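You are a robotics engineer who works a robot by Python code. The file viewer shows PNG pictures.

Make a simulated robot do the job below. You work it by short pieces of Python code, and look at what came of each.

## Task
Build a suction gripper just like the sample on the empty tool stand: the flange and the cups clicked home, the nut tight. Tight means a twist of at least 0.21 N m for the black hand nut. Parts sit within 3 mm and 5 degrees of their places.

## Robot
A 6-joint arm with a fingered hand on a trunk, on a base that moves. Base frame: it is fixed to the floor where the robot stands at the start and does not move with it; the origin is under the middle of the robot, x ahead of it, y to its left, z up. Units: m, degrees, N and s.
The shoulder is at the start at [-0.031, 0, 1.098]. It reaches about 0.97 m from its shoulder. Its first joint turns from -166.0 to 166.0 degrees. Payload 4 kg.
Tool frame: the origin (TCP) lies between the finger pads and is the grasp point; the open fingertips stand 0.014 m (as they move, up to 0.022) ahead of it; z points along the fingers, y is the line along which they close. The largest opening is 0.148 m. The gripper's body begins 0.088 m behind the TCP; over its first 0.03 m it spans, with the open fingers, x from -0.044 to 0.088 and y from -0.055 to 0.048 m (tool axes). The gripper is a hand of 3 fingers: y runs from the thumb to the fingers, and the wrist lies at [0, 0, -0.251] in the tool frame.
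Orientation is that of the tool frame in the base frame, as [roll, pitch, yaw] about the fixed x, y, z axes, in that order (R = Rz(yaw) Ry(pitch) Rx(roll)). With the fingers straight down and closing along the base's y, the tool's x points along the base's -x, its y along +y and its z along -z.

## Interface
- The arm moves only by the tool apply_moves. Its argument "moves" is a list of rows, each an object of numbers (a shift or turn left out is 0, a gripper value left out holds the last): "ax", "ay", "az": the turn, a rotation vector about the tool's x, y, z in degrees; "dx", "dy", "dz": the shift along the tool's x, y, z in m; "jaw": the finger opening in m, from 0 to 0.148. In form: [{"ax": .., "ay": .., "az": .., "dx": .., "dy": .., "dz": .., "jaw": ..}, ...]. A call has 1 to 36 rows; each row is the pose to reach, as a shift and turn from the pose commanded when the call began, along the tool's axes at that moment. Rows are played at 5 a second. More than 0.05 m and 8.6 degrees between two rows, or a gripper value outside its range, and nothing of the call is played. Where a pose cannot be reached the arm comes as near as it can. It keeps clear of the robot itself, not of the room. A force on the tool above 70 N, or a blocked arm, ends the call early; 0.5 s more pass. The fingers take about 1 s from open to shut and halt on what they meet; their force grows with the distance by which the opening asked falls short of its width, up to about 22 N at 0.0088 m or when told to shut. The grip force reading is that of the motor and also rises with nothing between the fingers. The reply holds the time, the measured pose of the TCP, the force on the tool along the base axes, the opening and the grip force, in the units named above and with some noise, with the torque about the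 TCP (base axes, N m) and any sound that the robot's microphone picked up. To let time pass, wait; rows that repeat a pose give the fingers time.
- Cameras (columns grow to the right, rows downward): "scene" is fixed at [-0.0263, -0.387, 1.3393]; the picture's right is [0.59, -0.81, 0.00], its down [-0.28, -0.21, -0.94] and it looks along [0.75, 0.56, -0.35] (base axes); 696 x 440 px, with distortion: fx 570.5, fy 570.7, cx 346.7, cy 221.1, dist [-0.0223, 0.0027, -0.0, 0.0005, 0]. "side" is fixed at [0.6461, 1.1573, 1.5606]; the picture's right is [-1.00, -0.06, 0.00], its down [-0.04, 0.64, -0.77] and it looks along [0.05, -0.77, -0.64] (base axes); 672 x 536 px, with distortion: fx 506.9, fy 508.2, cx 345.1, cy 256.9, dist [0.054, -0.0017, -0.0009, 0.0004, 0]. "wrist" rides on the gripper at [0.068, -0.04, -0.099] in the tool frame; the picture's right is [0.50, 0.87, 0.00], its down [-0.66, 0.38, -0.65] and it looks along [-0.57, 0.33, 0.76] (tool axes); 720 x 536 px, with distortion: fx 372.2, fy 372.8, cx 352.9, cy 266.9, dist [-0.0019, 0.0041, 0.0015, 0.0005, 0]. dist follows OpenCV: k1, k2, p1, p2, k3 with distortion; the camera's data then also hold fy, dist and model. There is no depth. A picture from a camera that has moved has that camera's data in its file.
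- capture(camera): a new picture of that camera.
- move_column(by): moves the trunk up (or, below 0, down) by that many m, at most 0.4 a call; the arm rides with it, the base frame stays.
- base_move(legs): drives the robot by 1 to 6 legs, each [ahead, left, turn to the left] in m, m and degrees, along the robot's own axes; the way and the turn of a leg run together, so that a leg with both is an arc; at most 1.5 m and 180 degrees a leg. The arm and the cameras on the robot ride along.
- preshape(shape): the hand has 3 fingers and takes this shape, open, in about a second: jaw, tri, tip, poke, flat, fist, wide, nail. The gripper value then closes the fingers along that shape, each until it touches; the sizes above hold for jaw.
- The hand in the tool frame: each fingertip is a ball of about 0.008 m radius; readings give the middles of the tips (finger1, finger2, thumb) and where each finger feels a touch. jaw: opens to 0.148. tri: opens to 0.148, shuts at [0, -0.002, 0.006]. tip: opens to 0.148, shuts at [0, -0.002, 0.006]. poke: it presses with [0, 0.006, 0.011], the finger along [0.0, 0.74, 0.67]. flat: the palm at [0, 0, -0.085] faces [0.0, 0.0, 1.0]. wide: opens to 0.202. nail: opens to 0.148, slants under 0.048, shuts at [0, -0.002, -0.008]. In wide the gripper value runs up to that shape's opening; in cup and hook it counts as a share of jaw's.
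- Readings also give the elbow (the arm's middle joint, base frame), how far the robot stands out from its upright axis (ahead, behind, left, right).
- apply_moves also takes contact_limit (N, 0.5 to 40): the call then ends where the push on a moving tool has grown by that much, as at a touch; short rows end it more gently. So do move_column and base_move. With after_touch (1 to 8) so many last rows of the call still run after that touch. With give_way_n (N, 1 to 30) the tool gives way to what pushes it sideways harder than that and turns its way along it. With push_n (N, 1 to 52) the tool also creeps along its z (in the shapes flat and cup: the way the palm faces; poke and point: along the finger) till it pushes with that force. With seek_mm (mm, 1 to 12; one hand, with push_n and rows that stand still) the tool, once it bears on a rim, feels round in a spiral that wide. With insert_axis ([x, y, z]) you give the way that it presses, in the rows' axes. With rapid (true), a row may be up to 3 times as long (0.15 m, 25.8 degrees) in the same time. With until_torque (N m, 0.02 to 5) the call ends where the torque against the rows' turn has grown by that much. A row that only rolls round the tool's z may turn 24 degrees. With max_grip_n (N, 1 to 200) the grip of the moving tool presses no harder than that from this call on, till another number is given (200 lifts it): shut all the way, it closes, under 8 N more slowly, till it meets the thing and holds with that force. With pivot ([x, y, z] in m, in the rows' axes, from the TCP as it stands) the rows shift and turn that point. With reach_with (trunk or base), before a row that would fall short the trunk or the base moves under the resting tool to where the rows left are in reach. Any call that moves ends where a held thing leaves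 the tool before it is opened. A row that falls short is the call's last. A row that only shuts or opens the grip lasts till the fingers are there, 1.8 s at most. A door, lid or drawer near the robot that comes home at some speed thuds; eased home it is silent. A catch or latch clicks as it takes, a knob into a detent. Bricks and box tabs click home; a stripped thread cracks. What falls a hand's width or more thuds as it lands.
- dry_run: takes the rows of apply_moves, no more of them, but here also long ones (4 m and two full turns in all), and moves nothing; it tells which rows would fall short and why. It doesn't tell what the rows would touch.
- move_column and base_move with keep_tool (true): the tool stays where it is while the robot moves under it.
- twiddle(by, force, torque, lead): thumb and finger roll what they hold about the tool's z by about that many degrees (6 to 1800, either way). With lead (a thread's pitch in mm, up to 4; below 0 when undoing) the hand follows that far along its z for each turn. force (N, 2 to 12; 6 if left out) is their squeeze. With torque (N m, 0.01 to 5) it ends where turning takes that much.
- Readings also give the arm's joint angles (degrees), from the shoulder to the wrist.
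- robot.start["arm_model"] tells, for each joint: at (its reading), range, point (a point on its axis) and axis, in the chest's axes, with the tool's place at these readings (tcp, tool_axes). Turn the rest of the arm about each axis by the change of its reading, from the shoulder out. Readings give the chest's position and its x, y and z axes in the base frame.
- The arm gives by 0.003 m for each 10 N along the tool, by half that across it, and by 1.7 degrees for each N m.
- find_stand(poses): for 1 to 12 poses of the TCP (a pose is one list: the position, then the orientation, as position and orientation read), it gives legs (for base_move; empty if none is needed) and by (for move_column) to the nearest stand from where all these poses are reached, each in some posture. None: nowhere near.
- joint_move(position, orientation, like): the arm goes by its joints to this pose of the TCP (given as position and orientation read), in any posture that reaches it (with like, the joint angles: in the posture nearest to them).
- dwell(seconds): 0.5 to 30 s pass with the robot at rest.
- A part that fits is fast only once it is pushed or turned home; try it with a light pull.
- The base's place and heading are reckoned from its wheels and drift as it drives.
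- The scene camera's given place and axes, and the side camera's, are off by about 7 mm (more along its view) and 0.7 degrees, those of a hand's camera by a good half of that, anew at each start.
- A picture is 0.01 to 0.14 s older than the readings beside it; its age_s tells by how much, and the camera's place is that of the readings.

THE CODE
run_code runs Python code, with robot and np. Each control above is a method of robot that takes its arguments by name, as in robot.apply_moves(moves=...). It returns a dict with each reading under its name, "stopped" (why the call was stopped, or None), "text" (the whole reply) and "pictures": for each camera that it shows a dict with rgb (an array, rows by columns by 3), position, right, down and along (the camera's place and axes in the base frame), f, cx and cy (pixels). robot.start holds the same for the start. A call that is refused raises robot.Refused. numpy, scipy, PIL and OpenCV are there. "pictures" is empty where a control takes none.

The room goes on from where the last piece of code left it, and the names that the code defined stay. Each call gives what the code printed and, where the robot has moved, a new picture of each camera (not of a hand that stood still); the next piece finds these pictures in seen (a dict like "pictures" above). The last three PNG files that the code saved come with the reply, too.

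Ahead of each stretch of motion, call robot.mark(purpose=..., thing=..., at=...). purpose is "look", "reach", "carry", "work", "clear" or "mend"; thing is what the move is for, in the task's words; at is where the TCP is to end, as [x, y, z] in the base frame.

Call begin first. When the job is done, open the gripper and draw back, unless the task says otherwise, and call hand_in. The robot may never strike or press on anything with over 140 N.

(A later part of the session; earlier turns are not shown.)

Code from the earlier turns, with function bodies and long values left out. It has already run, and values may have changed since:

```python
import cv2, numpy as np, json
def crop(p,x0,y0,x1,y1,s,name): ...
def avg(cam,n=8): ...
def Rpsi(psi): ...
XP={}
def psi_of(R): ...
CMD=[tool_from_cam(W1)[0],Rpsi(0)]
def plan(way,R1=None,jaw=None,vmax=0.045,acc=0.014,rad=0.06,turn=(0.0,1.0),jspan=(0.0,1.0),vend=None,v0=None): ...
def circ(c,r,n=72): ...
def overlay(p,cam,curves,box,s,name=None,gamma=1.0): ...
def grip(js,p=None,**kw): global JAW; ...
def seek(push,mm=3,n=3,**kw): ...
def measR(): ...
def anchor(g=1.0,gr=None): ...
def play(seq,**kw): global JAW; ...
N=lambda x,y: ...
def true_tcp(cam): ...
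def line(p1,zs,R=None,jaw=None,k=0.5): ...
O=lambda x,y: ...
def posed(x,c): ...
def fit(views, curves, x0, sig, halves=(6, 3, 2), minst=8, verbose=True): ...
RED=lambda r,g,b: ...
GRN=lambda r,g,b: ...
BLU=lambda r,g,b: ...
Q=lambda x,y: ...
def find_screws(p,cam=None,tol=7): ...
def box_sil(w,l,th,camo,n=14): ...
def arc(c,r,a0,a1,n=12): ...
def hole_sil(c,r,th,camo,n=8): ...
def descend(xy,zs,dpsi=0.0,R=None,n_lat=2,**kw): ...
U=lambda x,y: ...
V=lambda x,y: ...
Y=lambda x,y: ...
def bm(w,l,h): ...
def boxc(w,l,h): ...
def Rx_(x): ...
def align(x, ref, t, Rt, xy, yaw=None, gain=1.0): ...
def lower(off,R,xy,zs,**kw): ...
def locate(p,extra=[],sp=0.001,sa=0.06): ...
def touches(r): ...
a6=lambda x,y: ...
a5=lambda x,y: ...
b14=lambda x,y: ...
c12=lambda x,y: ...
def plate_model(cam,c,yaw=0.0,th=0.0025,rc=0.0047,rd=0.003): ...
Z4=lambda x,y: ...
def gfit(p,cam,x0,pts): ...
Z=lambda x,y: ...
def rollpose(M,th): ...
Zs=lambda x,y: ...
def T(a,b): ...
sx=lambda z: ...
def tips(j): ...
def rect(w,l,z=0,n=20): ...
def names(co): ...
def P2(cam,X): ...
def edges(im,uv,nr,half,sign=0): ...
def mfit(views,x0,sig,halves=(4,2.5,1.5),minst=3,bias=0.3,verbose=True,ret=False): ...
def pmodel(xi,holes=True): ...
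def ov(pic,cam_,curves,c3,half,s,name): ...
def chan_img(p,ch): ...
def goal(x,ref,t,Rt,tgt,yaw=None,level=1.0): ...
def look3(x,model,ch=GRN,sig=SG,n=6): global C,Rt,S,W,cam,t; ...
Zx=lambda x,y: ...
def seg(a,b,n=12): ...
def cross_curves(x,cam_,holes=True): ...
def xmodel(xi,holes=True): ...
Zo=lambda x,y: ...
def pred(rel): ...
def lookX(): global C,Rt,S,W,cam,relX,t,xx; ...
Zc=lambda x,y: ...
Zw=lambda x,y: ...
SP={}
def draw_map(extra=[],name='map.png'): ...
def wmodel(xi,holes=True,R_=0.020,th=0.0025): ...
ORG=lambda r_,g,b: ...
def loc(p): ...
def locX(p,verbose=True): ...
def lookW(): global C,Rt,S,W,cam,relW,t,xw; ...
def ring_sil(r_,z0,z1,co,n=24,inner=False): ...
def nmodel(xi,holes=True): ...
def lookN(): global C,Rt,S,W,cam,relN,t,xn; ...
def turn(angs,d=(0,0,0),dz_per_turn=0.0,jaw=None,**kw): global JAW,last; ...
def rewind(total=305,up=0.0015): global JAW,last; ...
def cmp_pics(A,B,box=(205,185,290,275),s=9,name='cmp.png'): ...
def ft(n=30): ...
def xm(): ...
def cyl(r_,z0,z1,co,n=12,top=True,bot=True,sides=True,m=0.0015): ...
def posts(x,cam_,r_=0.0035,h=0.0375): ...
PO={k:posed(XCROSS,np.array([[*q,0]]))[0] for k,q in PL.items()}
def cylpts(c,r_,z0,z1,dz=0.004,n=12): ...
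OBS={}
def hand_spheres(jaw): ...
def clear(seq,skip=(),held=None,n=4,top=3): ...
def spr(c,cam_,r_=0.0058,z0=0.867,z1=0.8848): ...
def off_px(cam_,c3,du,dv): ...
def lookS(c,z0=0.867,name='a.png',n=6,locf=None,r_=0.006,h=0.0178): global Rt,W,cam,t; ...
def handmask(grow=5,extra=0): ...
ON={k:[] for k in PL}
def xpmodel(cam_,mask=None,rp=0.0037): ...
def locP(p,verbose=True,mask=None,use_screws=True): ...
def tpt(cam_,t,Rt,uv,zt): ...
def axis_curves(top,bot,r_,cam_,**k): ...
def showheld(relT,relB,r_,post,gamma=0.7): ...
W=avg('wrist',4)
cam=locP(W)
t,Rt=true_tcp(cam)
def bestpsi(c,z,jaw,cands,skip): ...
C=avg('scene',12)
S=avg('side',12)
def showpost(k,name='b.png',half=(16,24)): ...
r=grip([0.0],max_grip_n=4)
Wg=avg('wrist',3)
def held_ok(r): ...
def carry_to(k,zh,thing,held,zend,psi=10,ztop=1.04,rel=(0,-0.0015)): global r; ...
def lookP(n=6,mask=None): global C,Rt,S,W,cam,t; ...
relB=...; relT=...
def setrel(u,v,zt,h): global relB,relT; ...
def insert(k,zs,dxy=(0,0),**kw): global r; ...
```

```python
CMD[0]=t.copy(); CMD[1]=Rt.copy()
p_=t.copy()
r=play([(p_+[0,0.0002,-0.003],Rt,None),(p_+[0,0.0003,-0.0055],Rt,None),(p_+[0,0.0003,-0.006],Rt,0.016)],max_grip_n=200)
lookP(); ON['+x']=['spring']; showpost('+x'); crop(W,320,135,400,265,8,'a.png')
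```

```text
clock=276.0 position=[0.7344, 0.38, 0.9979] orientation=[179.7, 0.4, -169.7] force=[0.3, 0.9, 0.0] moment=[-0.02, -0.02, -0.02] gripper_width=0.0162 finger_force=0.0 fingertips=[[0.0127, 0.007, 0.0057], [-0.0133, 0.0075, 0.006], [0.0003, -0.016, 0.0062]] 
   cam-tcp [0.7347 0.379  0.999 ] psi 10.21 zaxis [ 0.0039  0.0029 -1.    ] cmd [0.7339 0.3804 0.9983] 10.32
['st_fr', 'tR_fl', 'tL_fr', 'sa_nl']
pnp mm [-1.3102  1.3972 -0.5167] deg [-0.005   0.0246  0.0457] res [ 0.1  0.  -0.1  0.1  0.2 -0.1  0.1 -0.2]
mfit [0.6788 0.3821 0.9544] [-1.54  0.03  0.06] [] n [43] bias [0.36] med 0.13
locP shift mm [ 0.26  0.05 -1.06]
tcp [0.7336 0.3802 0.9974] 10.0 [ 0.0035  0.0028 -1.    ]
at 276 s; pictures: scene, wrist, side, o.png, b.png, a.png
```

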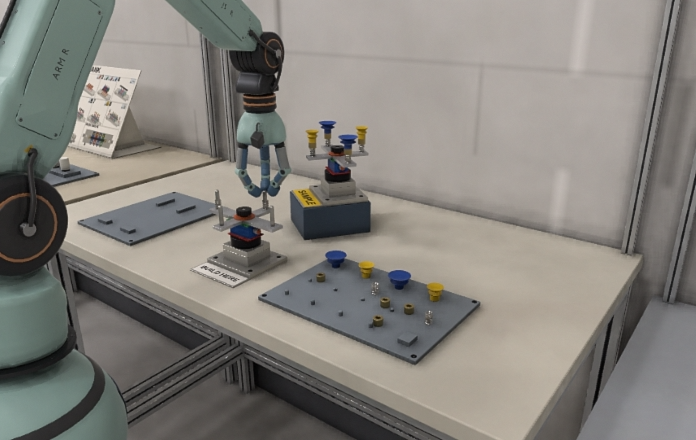

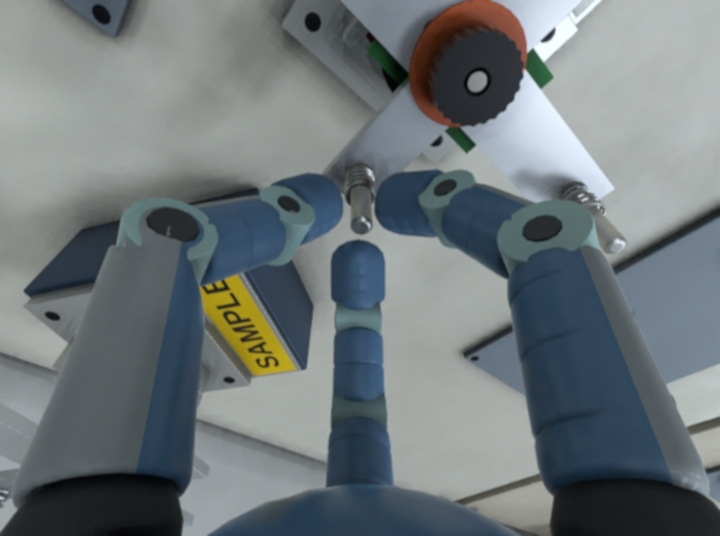

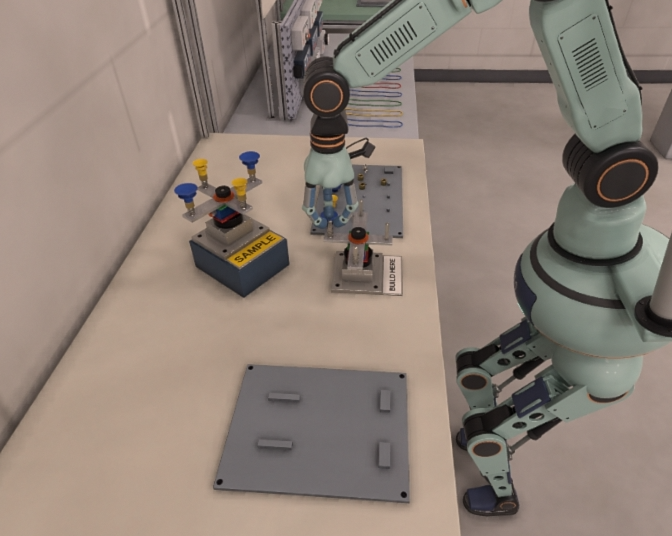

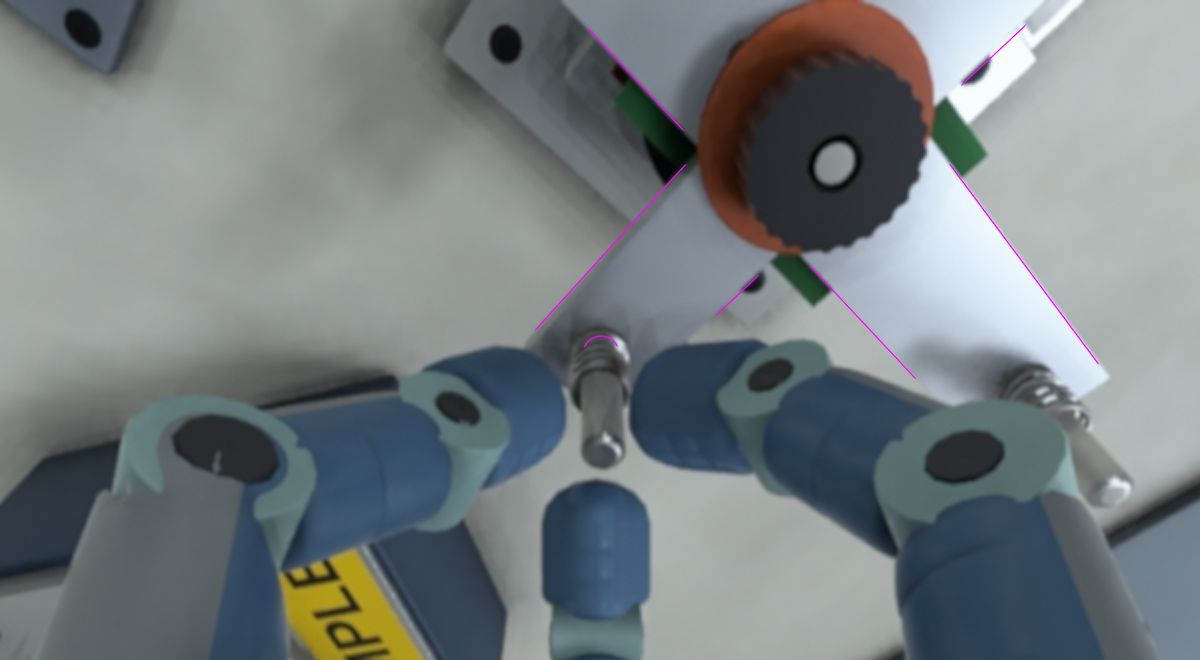

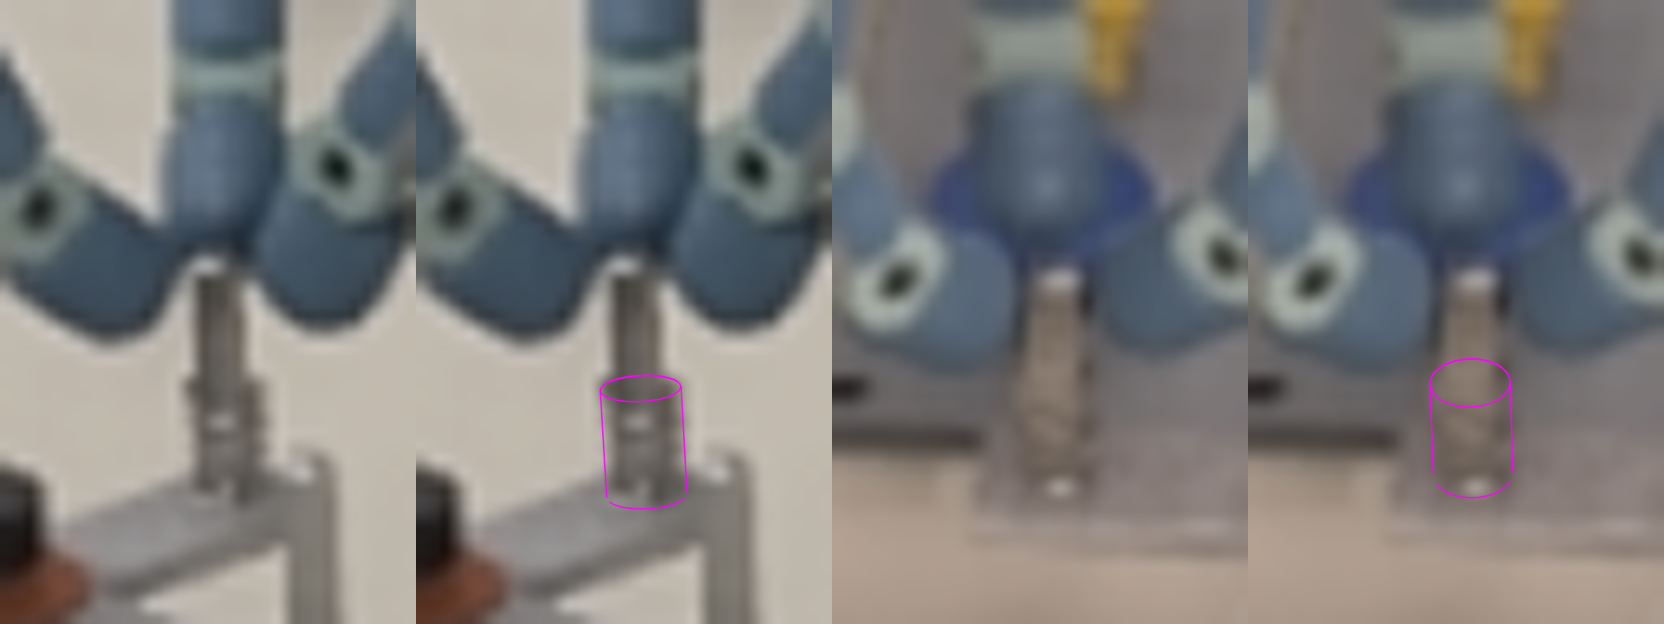

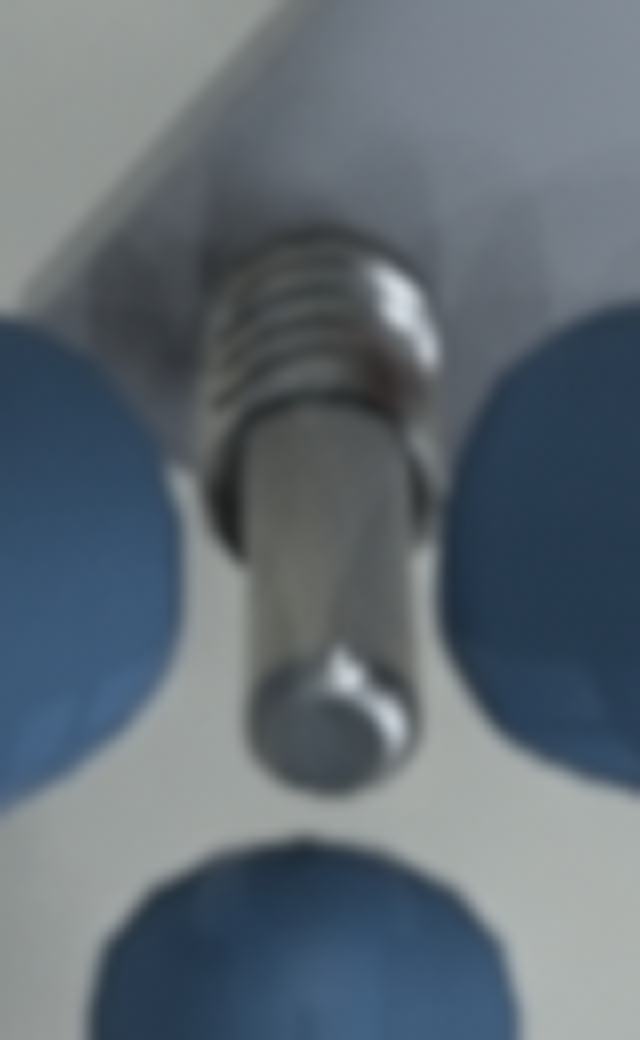

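```python
CMD[0]=t.copy(); CMD[1]=Rt.copy()
bestpsi(SP['s3'],0.885,0.016,[-6,4,14],('s3',))
def reach(c,zh,psi,jaw,thing,zend,ztop=1.035,jspan=(0.1,0.6)):
    global r
    tg=np.r_[np.array(c[:2])-(Rpsi(psi)@np.array([0,-0.001,0]))[:2],zh]
    seq=plan([[*CMD[0][:2],ztop],[*tg[:2],ztop-0.01],tg],Rpsi(psi),jaw,rad=0.07,turn=(0.15,0.85),jspan=jspan)
    clear(seq,top=5)
    robot.mark(purpose='reach',thing=thing,at=[*tg[:2],zend])
    r=play(seq,max_grip_n=200)
reach(SP['s3'],0.909,4,0.016,'spring',0.885)
lookS(SP['s3'])
```

```text
-6 gaps [('cB2', np.float64(6.0), 0), ('pegs', np.float64(7.9), 0), ('b2', np.float64(9.5), 0)] rows 1
4 gaps [('pegs', np.float64(5.4), 0), ('cB2', np.float64(10.1), 0), ('cY1', np.float64(13.2), 0)] rows 1
14 gaps [('pegs', np.float64(3.7), 0), ('cB2', np.float64(5.2), 0), ('cY1', np.float64(11.6), 0)] rows 1
gaps [('post+x', np.float64(5.6), 0), ('s3', np.float64(12.8), 11), ('cB2', np.float64(14.8), 11), ('cY1', np.float64(22.2), 11), ('pegs', np.float64(24.8), 11)] rows 12
clock=278.8 position=[0.7111, 0.1021, 0.9112] orientation=[179.9, 0.1, -175.4] force=[-0.3, 0.0, 0.1] moment=[0.0, 0.03, 0.01] gripper_width=0.0153 finger_force=0.2 fingertips=[[0.0139, 0.0081, 0.0067], [-0.0133, 0.0075, 0.006], [0.0003, -0.016, 0.0062]] 
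   cam-tcp [0.7113 0.1025 0.9106] psi 4.48 zaxis [-0.0006  0.0029 -1.    ] cmd [0.7088 0.1036 0.909 ] 4.0
tcp [0.7113 0.1025 0.9106] 4.5 z axis [-0.0006  0.0029 -1.    ] part-tcp mm [-2.49  0.1 ]
at 279 s; pictures: scene, wrist, side, a.png
```

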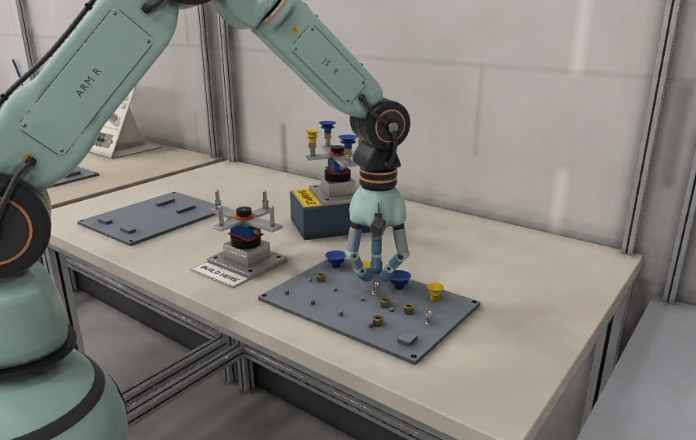

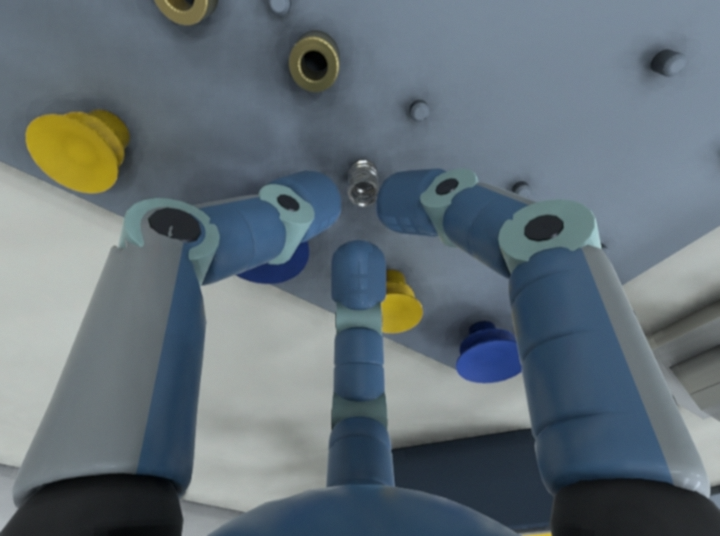

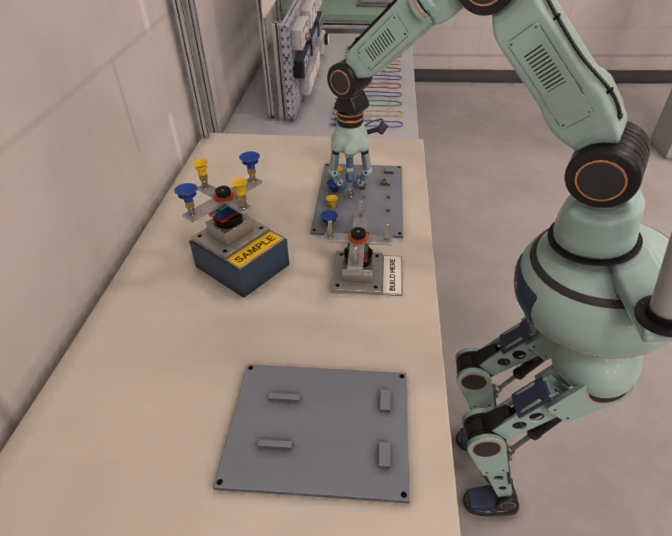

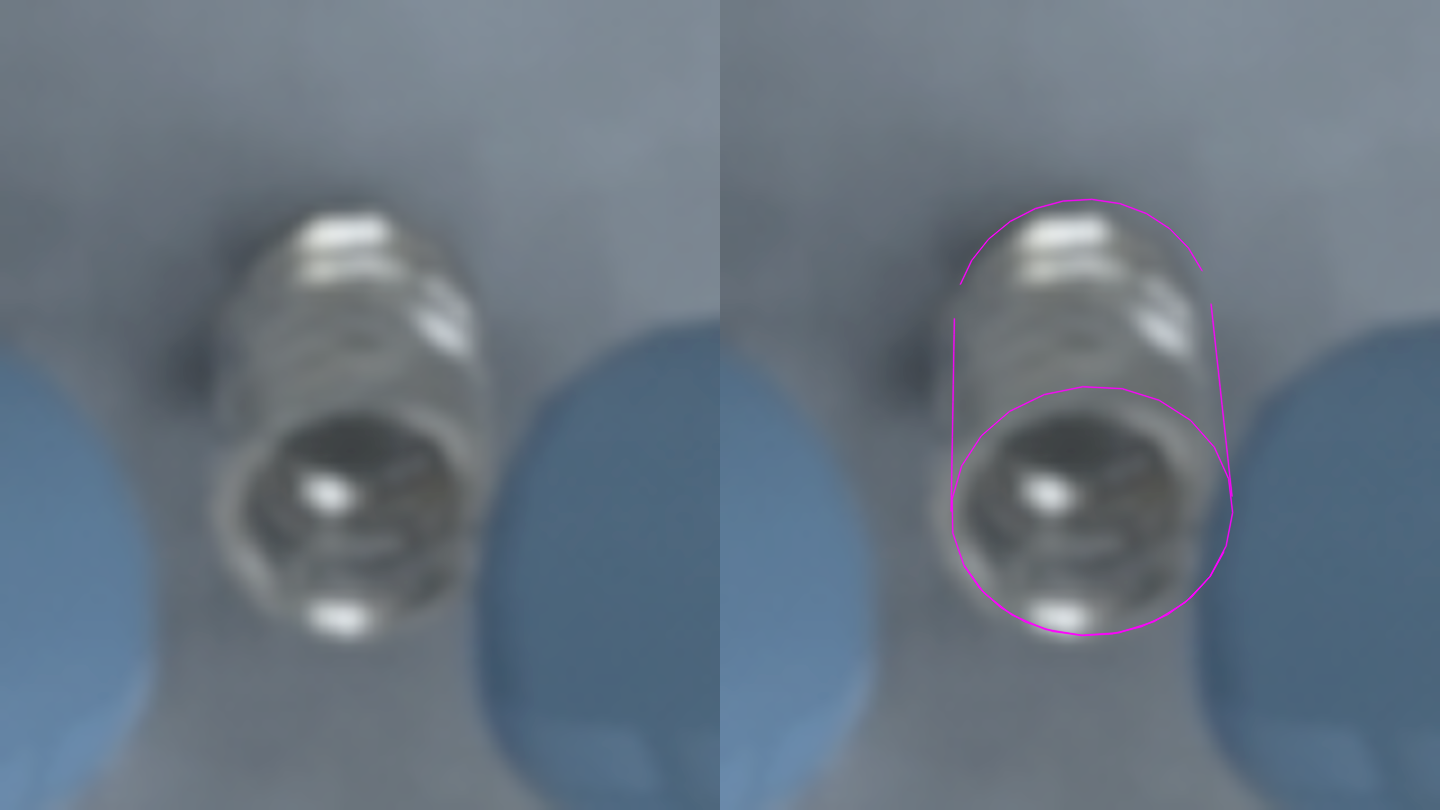

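```python
W3,cam3=W,cam
q=off_px(cam,np.r_[SP['s3'][:2],0.884],-2.2,0.3); print(q)
def down_to(q,z,psi=None,off=(0,-0.001)):
    global r
    CMD[0]=t.copy(); CMD[1]=Rt.copy(); R_=Rpsi(psi_of(Rt) if psi is None else psi)
    xy=np.array(q[:2])-(R_@np.array([*off,0]))[:2]; dz=t[2]-z
    r=descend(xy,[t[2]-dz*u for u in (0.25,0.62,0.9,1.0)],R=R_,n_lat=2)
down_to(q,0.8852,4)
lookS(q)
def bmodel(xi,top_only=False):
    cache={}
    def m(x,cam_):
        co=np.array(cam_['position'])-xi[:3]; R_,h,rh=(x[6:9] if len(x)>6 else BUSH)
        return [posed(x[:6],c) for c in cyl(R_,-h,0,co,n=16,m=0.001)+[circ([0,0,0],rh,24)]]
    return m
YEL=lambda R,G,B:(R+G)/2-B
xb=np.r_[XP['b2'],0,0,0,0.008,0.0123,0.004]
xb=mfit([(W3,cam3,YEL,bmodel(xb))],xb,[.002,.002,.0003,1e-4,1e-4,1e-4,.002,.001,.002])
ov(W3,cam3,bmodel(xb)(xb,cam3),xb[:3],40,10,'b.png')
```

```text
[0.7094 0.102  0.884 ]
clock=279.9 position=[0.7093, 0.1035, 0.8836] orientation=[-179.8, 0.5, -175.9] force=[0.4, -0.2, -0.3] moment=[0.02, 0.01, 0.01] gripper_width=0.0153 finger_force=0.0 fingertips=[[0.0139, 0.0081, 0.0067], [-0.0133, 0.0075, 0.006], [0.0003, -0.016, 0.0062]] 
   cam-tcp [0.7097 0.103  0.8841] psi 3.94 zaxis [ 0.0056 -0.004  -1.    ] cmd [0.7094 0.103  0.8852] 4.0
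tcp [0.7097 0.103  0.8841] 3.9 z axis [ 0.0056 -0.004  -1.    ] part-tcp mm [-0.24 -1.03]
mfit [0.6832 0.0642 0.8793] [ 0. -0. -0.] [0.0079 0.0116 0.0042] n [83] bias [-0.01] med 0.14
at 280 s; pictures: scene, wrist, side, a.png, b.png
```

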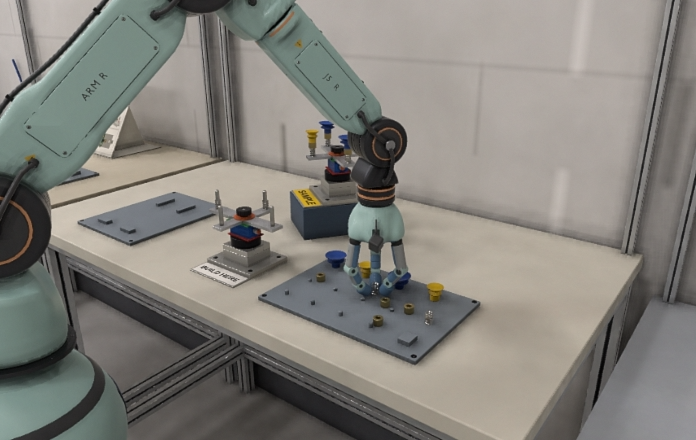

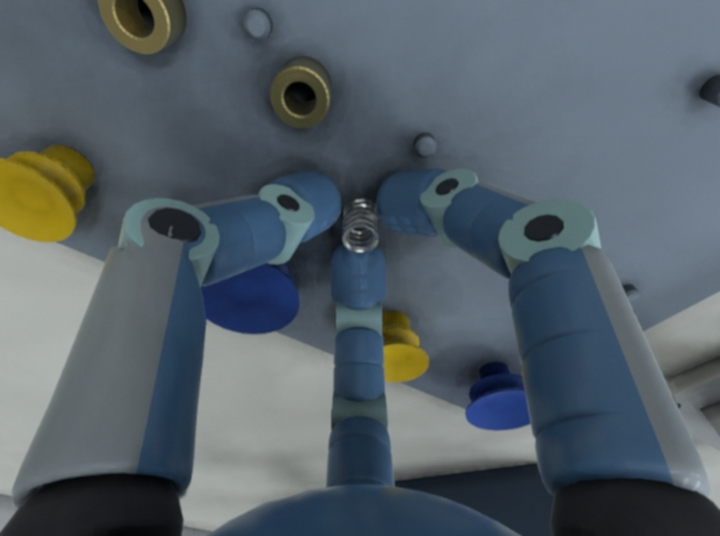

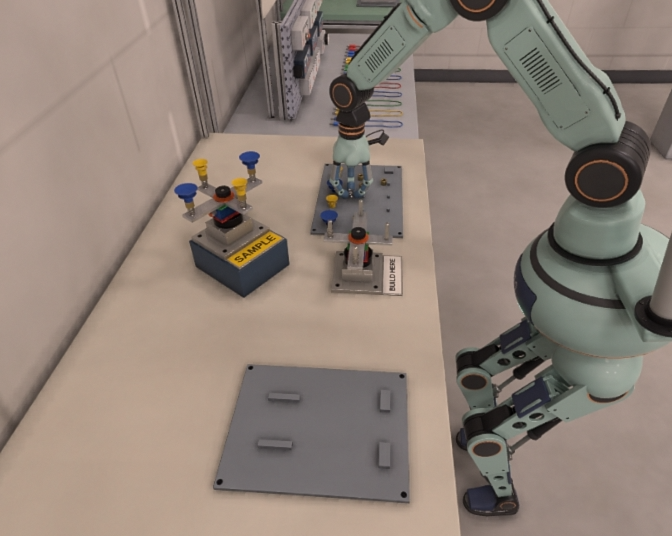

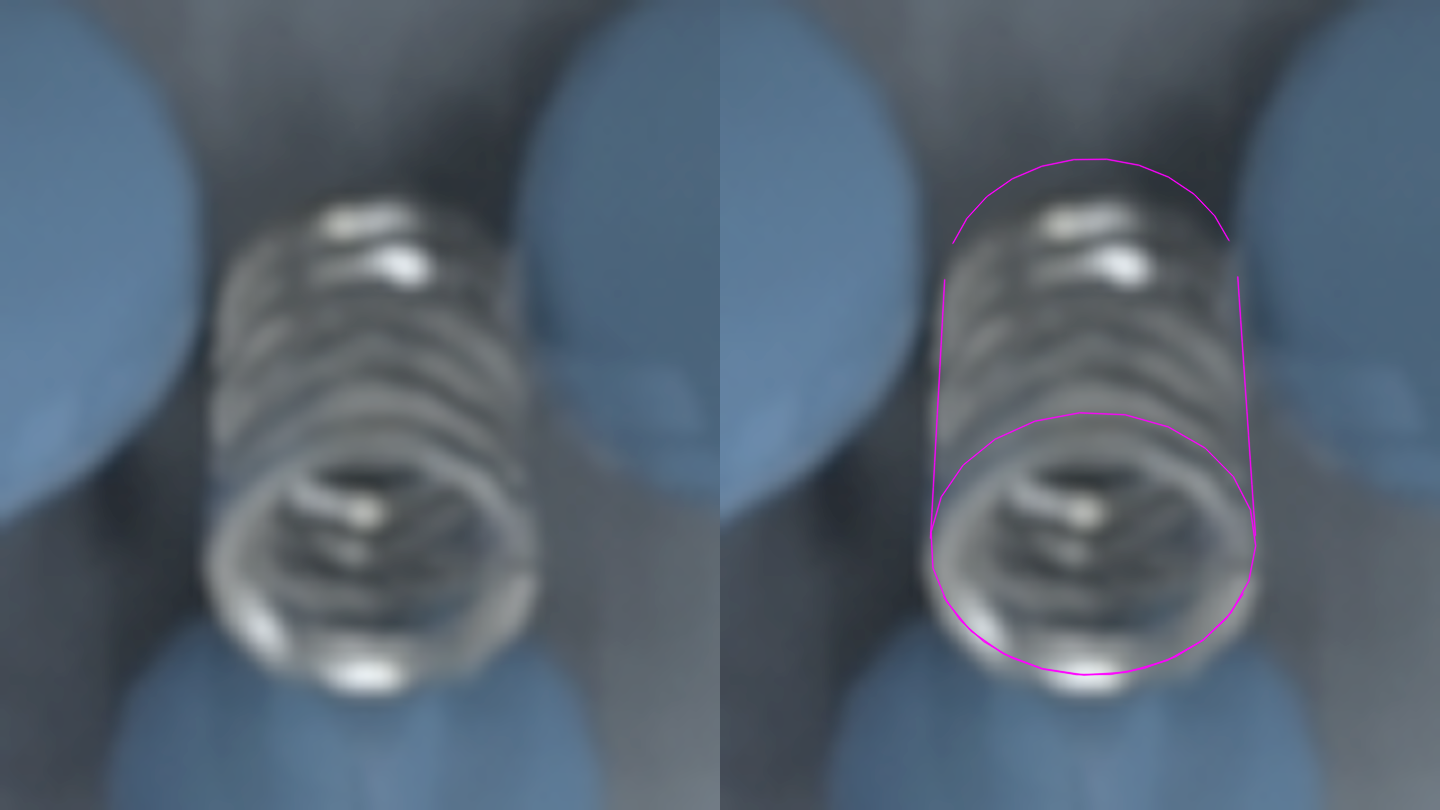

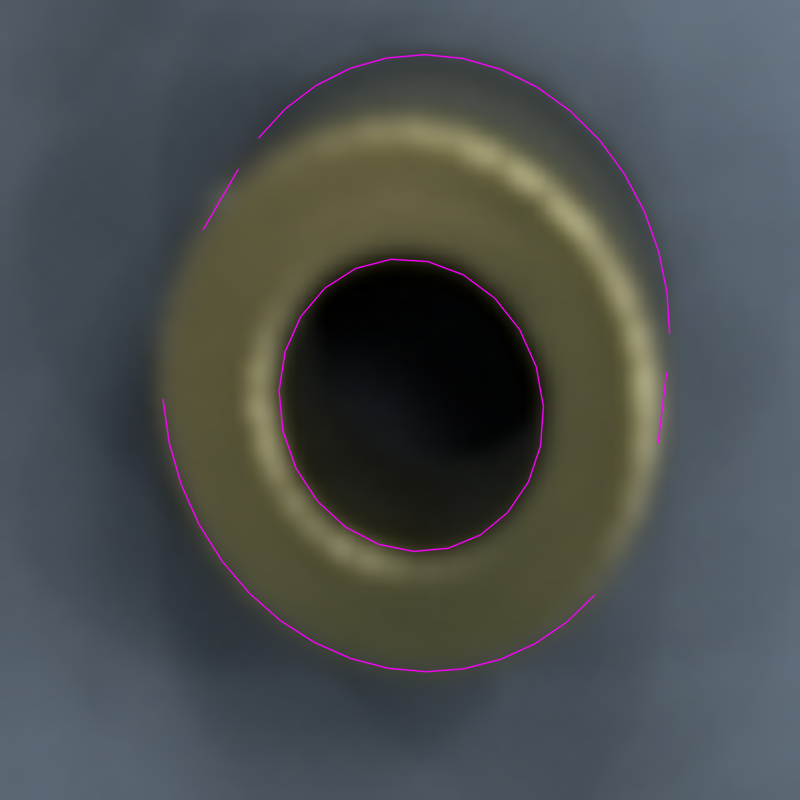

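```python
BUSH=(0.008,0.012,0.0042)
CMD[0]=t.copy(); CMD[1]=Rt.copy()
r=grip([0.0],max_grip_n=4)
if 'touch' in r and held_ok(r):
    del OBS['s3']
    carry_to('-x',1.018,'spring',(0.006,0.018),0.998,rel=(0,-0.001))
    lookP(); relT=np.array([-0.0,-0.001,-0.0012]); relB=relT+[0,0,0.017]; showheld(relT,relB,0.0061,'-x')
```

```text
clock=280.8 position=[0.7092, 0.1035, 0.8839] orientation=[-179.8, 0.5, -175.9] force=[0.0, 0.0, -0.5] moment=[-0.01, 0.0, 0.03] gripper_width=0.0081 finger_force=4.0 fingertips=[[0.011, 0.006, 0.0056], [-0.0101, 0.0056, 0.0068], [0.0004, -0.0114, 0.0064]] 
   > mean force: [0.08, 0.1, 0.15]
   > touch: [[0.0067, 0.003, 0.0065], [-0.0044, 0.004, 0.0058], [-0.0001, -0.0049, 0.0067]]
   cam-tcp [0.7096 0.103  0.8844] psi 3.94 zaxis [ 0.0058 -0.0043 -1.    ] cmd [0.7097 0.103  0.8841] 3.94
gaps [('post-x', np.float64(6.4), 12), ('cB2', np.float64(9.3), 0), ('pegs', np.float64(10.0), 0), ('b2', np.float64(16.7), 0)] rows 13
clock=283.9 position=[0.6243, 0.3848, 1.0199] orientation=[-179.7, -0.1, -170.4] force=[-0.2, 0.5, 0.1] moment=[0.0, 0.01, -0.03] gripper_width=0.0081 finger_force=4.4 fingertips=[[0.0107, 0.0067, 0.0055], [-0.0101, 0.0056, 0.0068], [0.0004, -0.0114, 0.0064]] 
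   > touch: [[0.0063, 0.0035, 0.0059], [-0.0049, 0.0056, 0.0062], [0.0016, -0.005, 0.0063]]
   cam-tcp [0.6231 0.3846 1.0176] psi 9.51 zaxis [-0.0034 -0.0058 -1.    ] cmd [0.624  0.3848 1.018 ] 10.0
['st_nl', 'st_nr', 'tR_fl', 'tL_fr']
pnp mm [-0.6644  1.5124  1.5829] deg [ 0.0113 -0.0029  0.0004] res [ 0.   0.1  0.2  0.  -0.2 -0.   0.1 -0. ]
mfit [0.6789 0.3818 0.9532] [-1.59 -0.06 -0.  ] [] n [72] bias [-0.15] med 0.26
locP shift mm [0.2  0.27 0.06]
tcp [0.6227 0.3865 1.0193] 9.3 [-0.0044 -0.004  -1.    ]
bottom [0.6228 0.3855 1.0035] off post mm [-1.31  1.64] top off [-1.23  1.7 ]
at 284 s; pictures: scene, wrist, side, o.png, a.png, b.png
```

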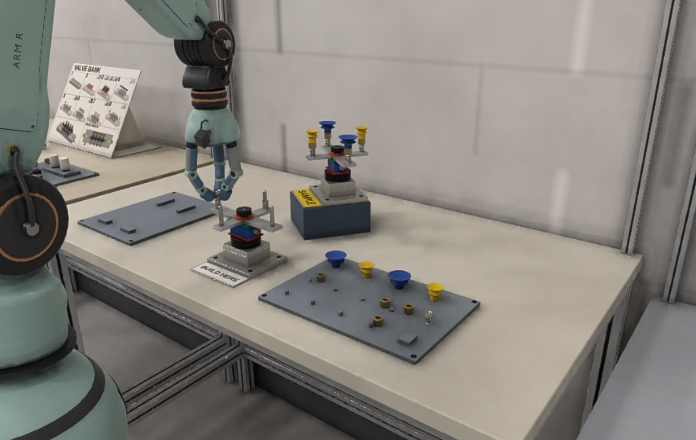

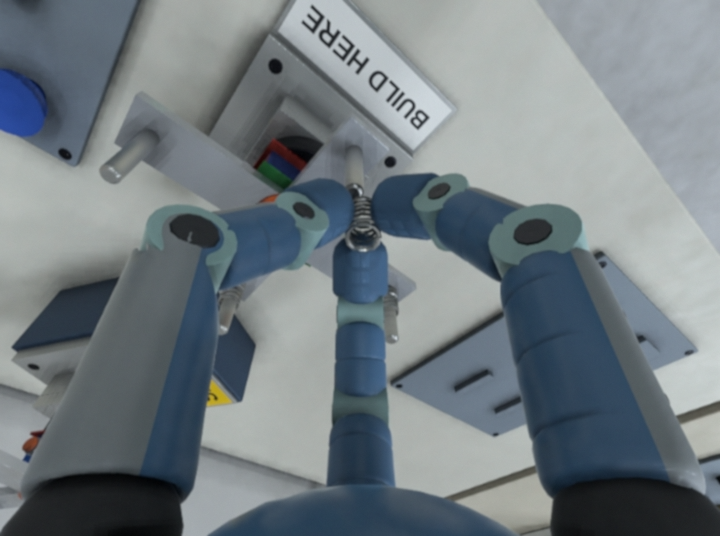

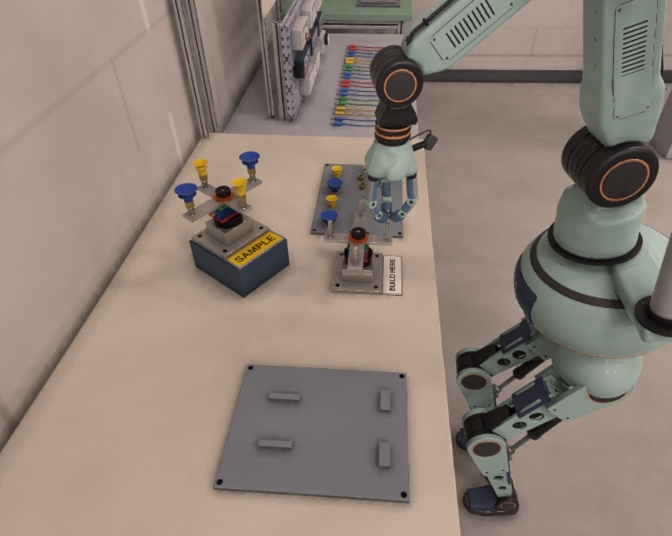

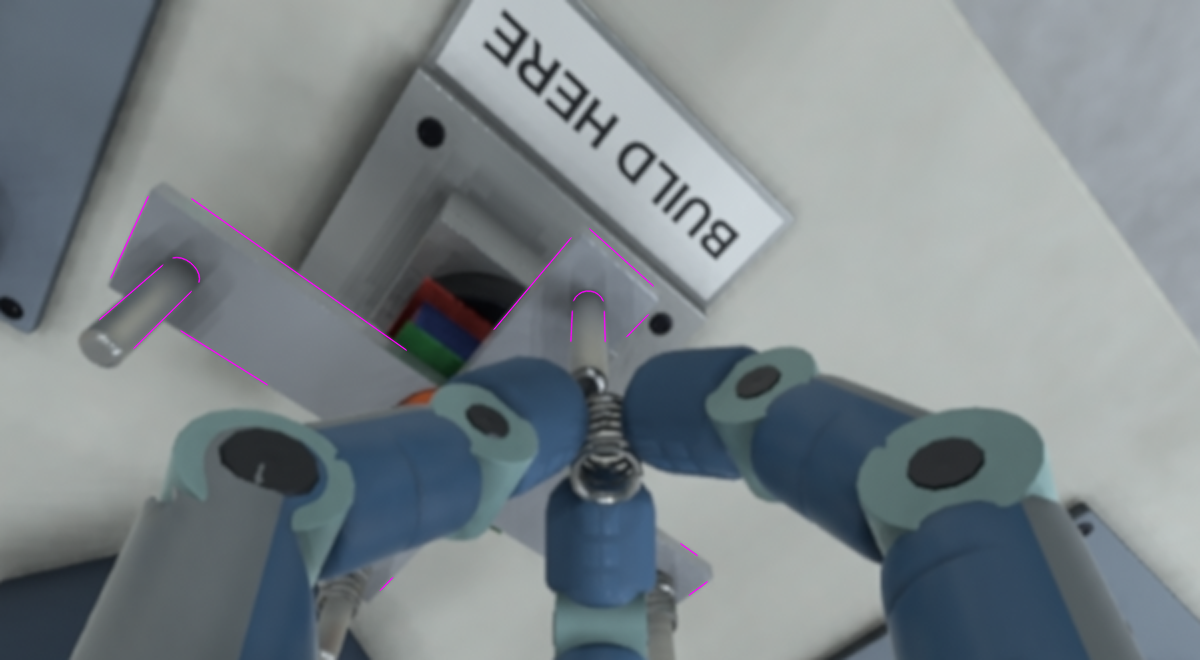

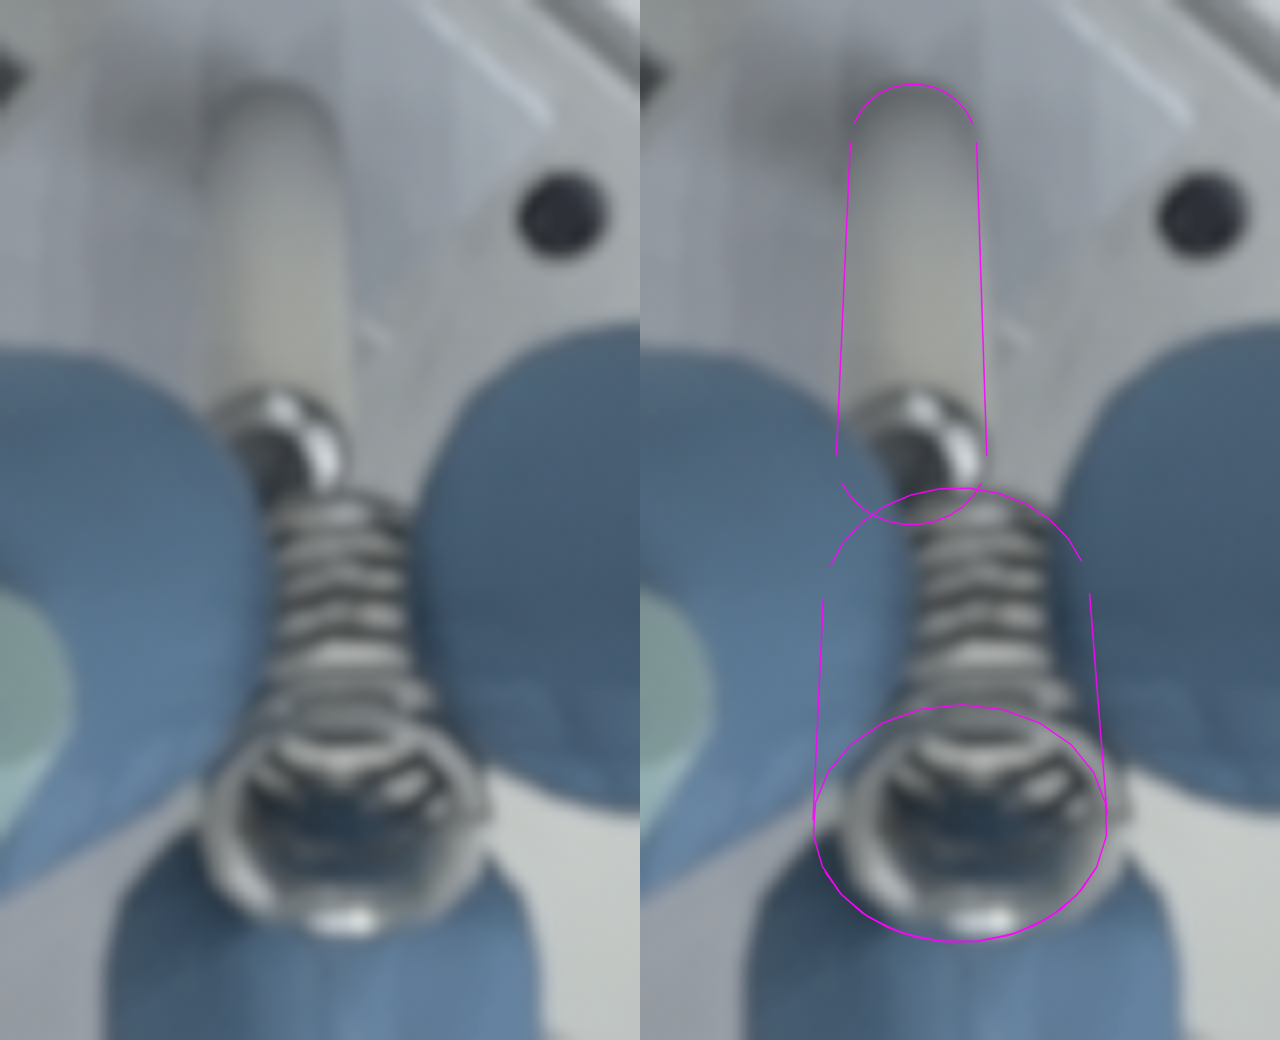

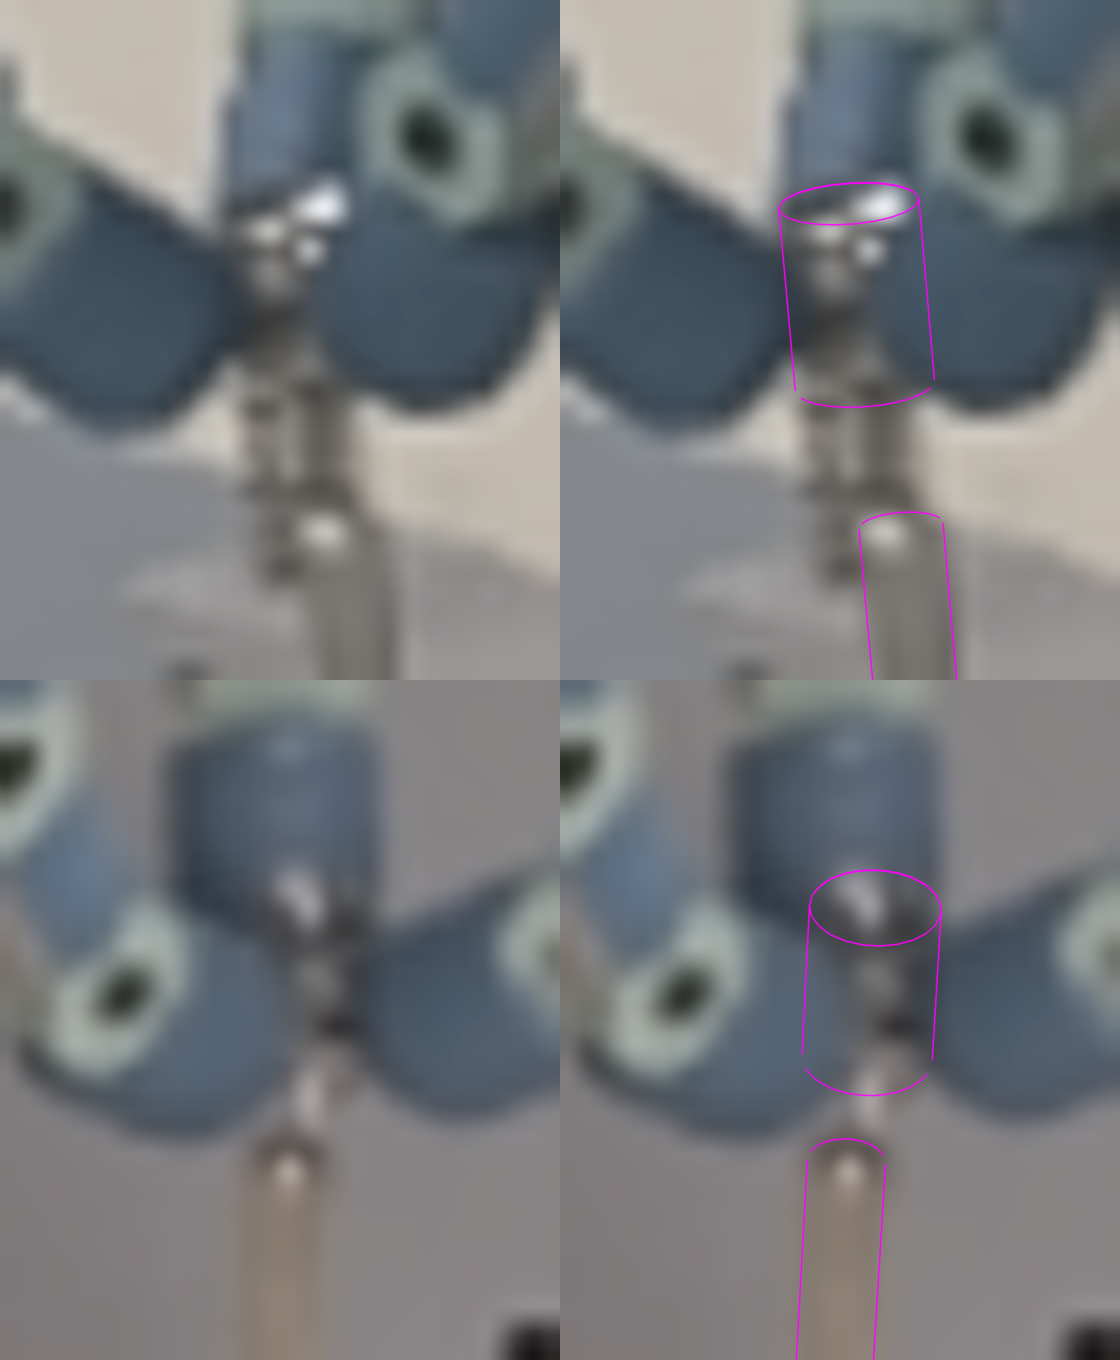

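```python
setrel(345,818,-0.001,0.0168)
insert('-x',[1.016,1.0125,1.010,1.009],dxy=(-0.0002,0.0003))
lookP(); showheld(relT,relB,0.0061,'-x')
```

```text
rel [ 0.0008 -0.0002 -0.001 ]
shift mm [ 1.94 -2.02]
clock=284.8 position=[0.6261, 0.3829, 1.0102] orientation=[179.8, 0.2, -170.4] force=[-0.1, 0.7, 0.1] moment=[0.0, -0.01, 0.04] gripper_width=0.0082 finger_force=3.6 fingertips=[[0.0114, 0.0071, 0.0043], [-0.0101, 0.0056, 0.0068], [0.0004, -0.0114, 0.0064]] 
   > touch: [[0.006, 0.0036, 0.0052], [-0.0051, 0.0043, 0.0058], [0.001, -0.0054, 0.0055]]
   cam-tcp [0.6263 0.3831 1.0084] psi 9.5 zaxis [ 0.0036  0.0021 -1.    ] cmd [0.6247 0.3845 1.009 ] 9.28
['st_nl', 'st_nr', 'tR_fl', 'tL_nr', 'tL_fr']
pnp mm [-0.9662  0.7114  0.7885] deg [0.0016 0.0029 0.0512] res [-0.4 -0.4  0.4  0.1 -0.2  0.2  0.2  0.1  0.2 -0.1]
mfit [0.6791 0.3816 0.953 ] [-1.62 -0.01  0.02] [] n [68] bias [-0.22] med 0.24
locP shift mm [-0.04  0.48  0.28]
tcp [0.6253 0.3845 1.0095] 9.4 [ 0.0028  0.0028 -1.    ]
bottom [0.6246 0.3842 0.9937] off post mm [0.46 0.32] top off [0.42 0.28]
at 285 s; pictures: scene, wrist, side, o.png, a.png, b.png
```

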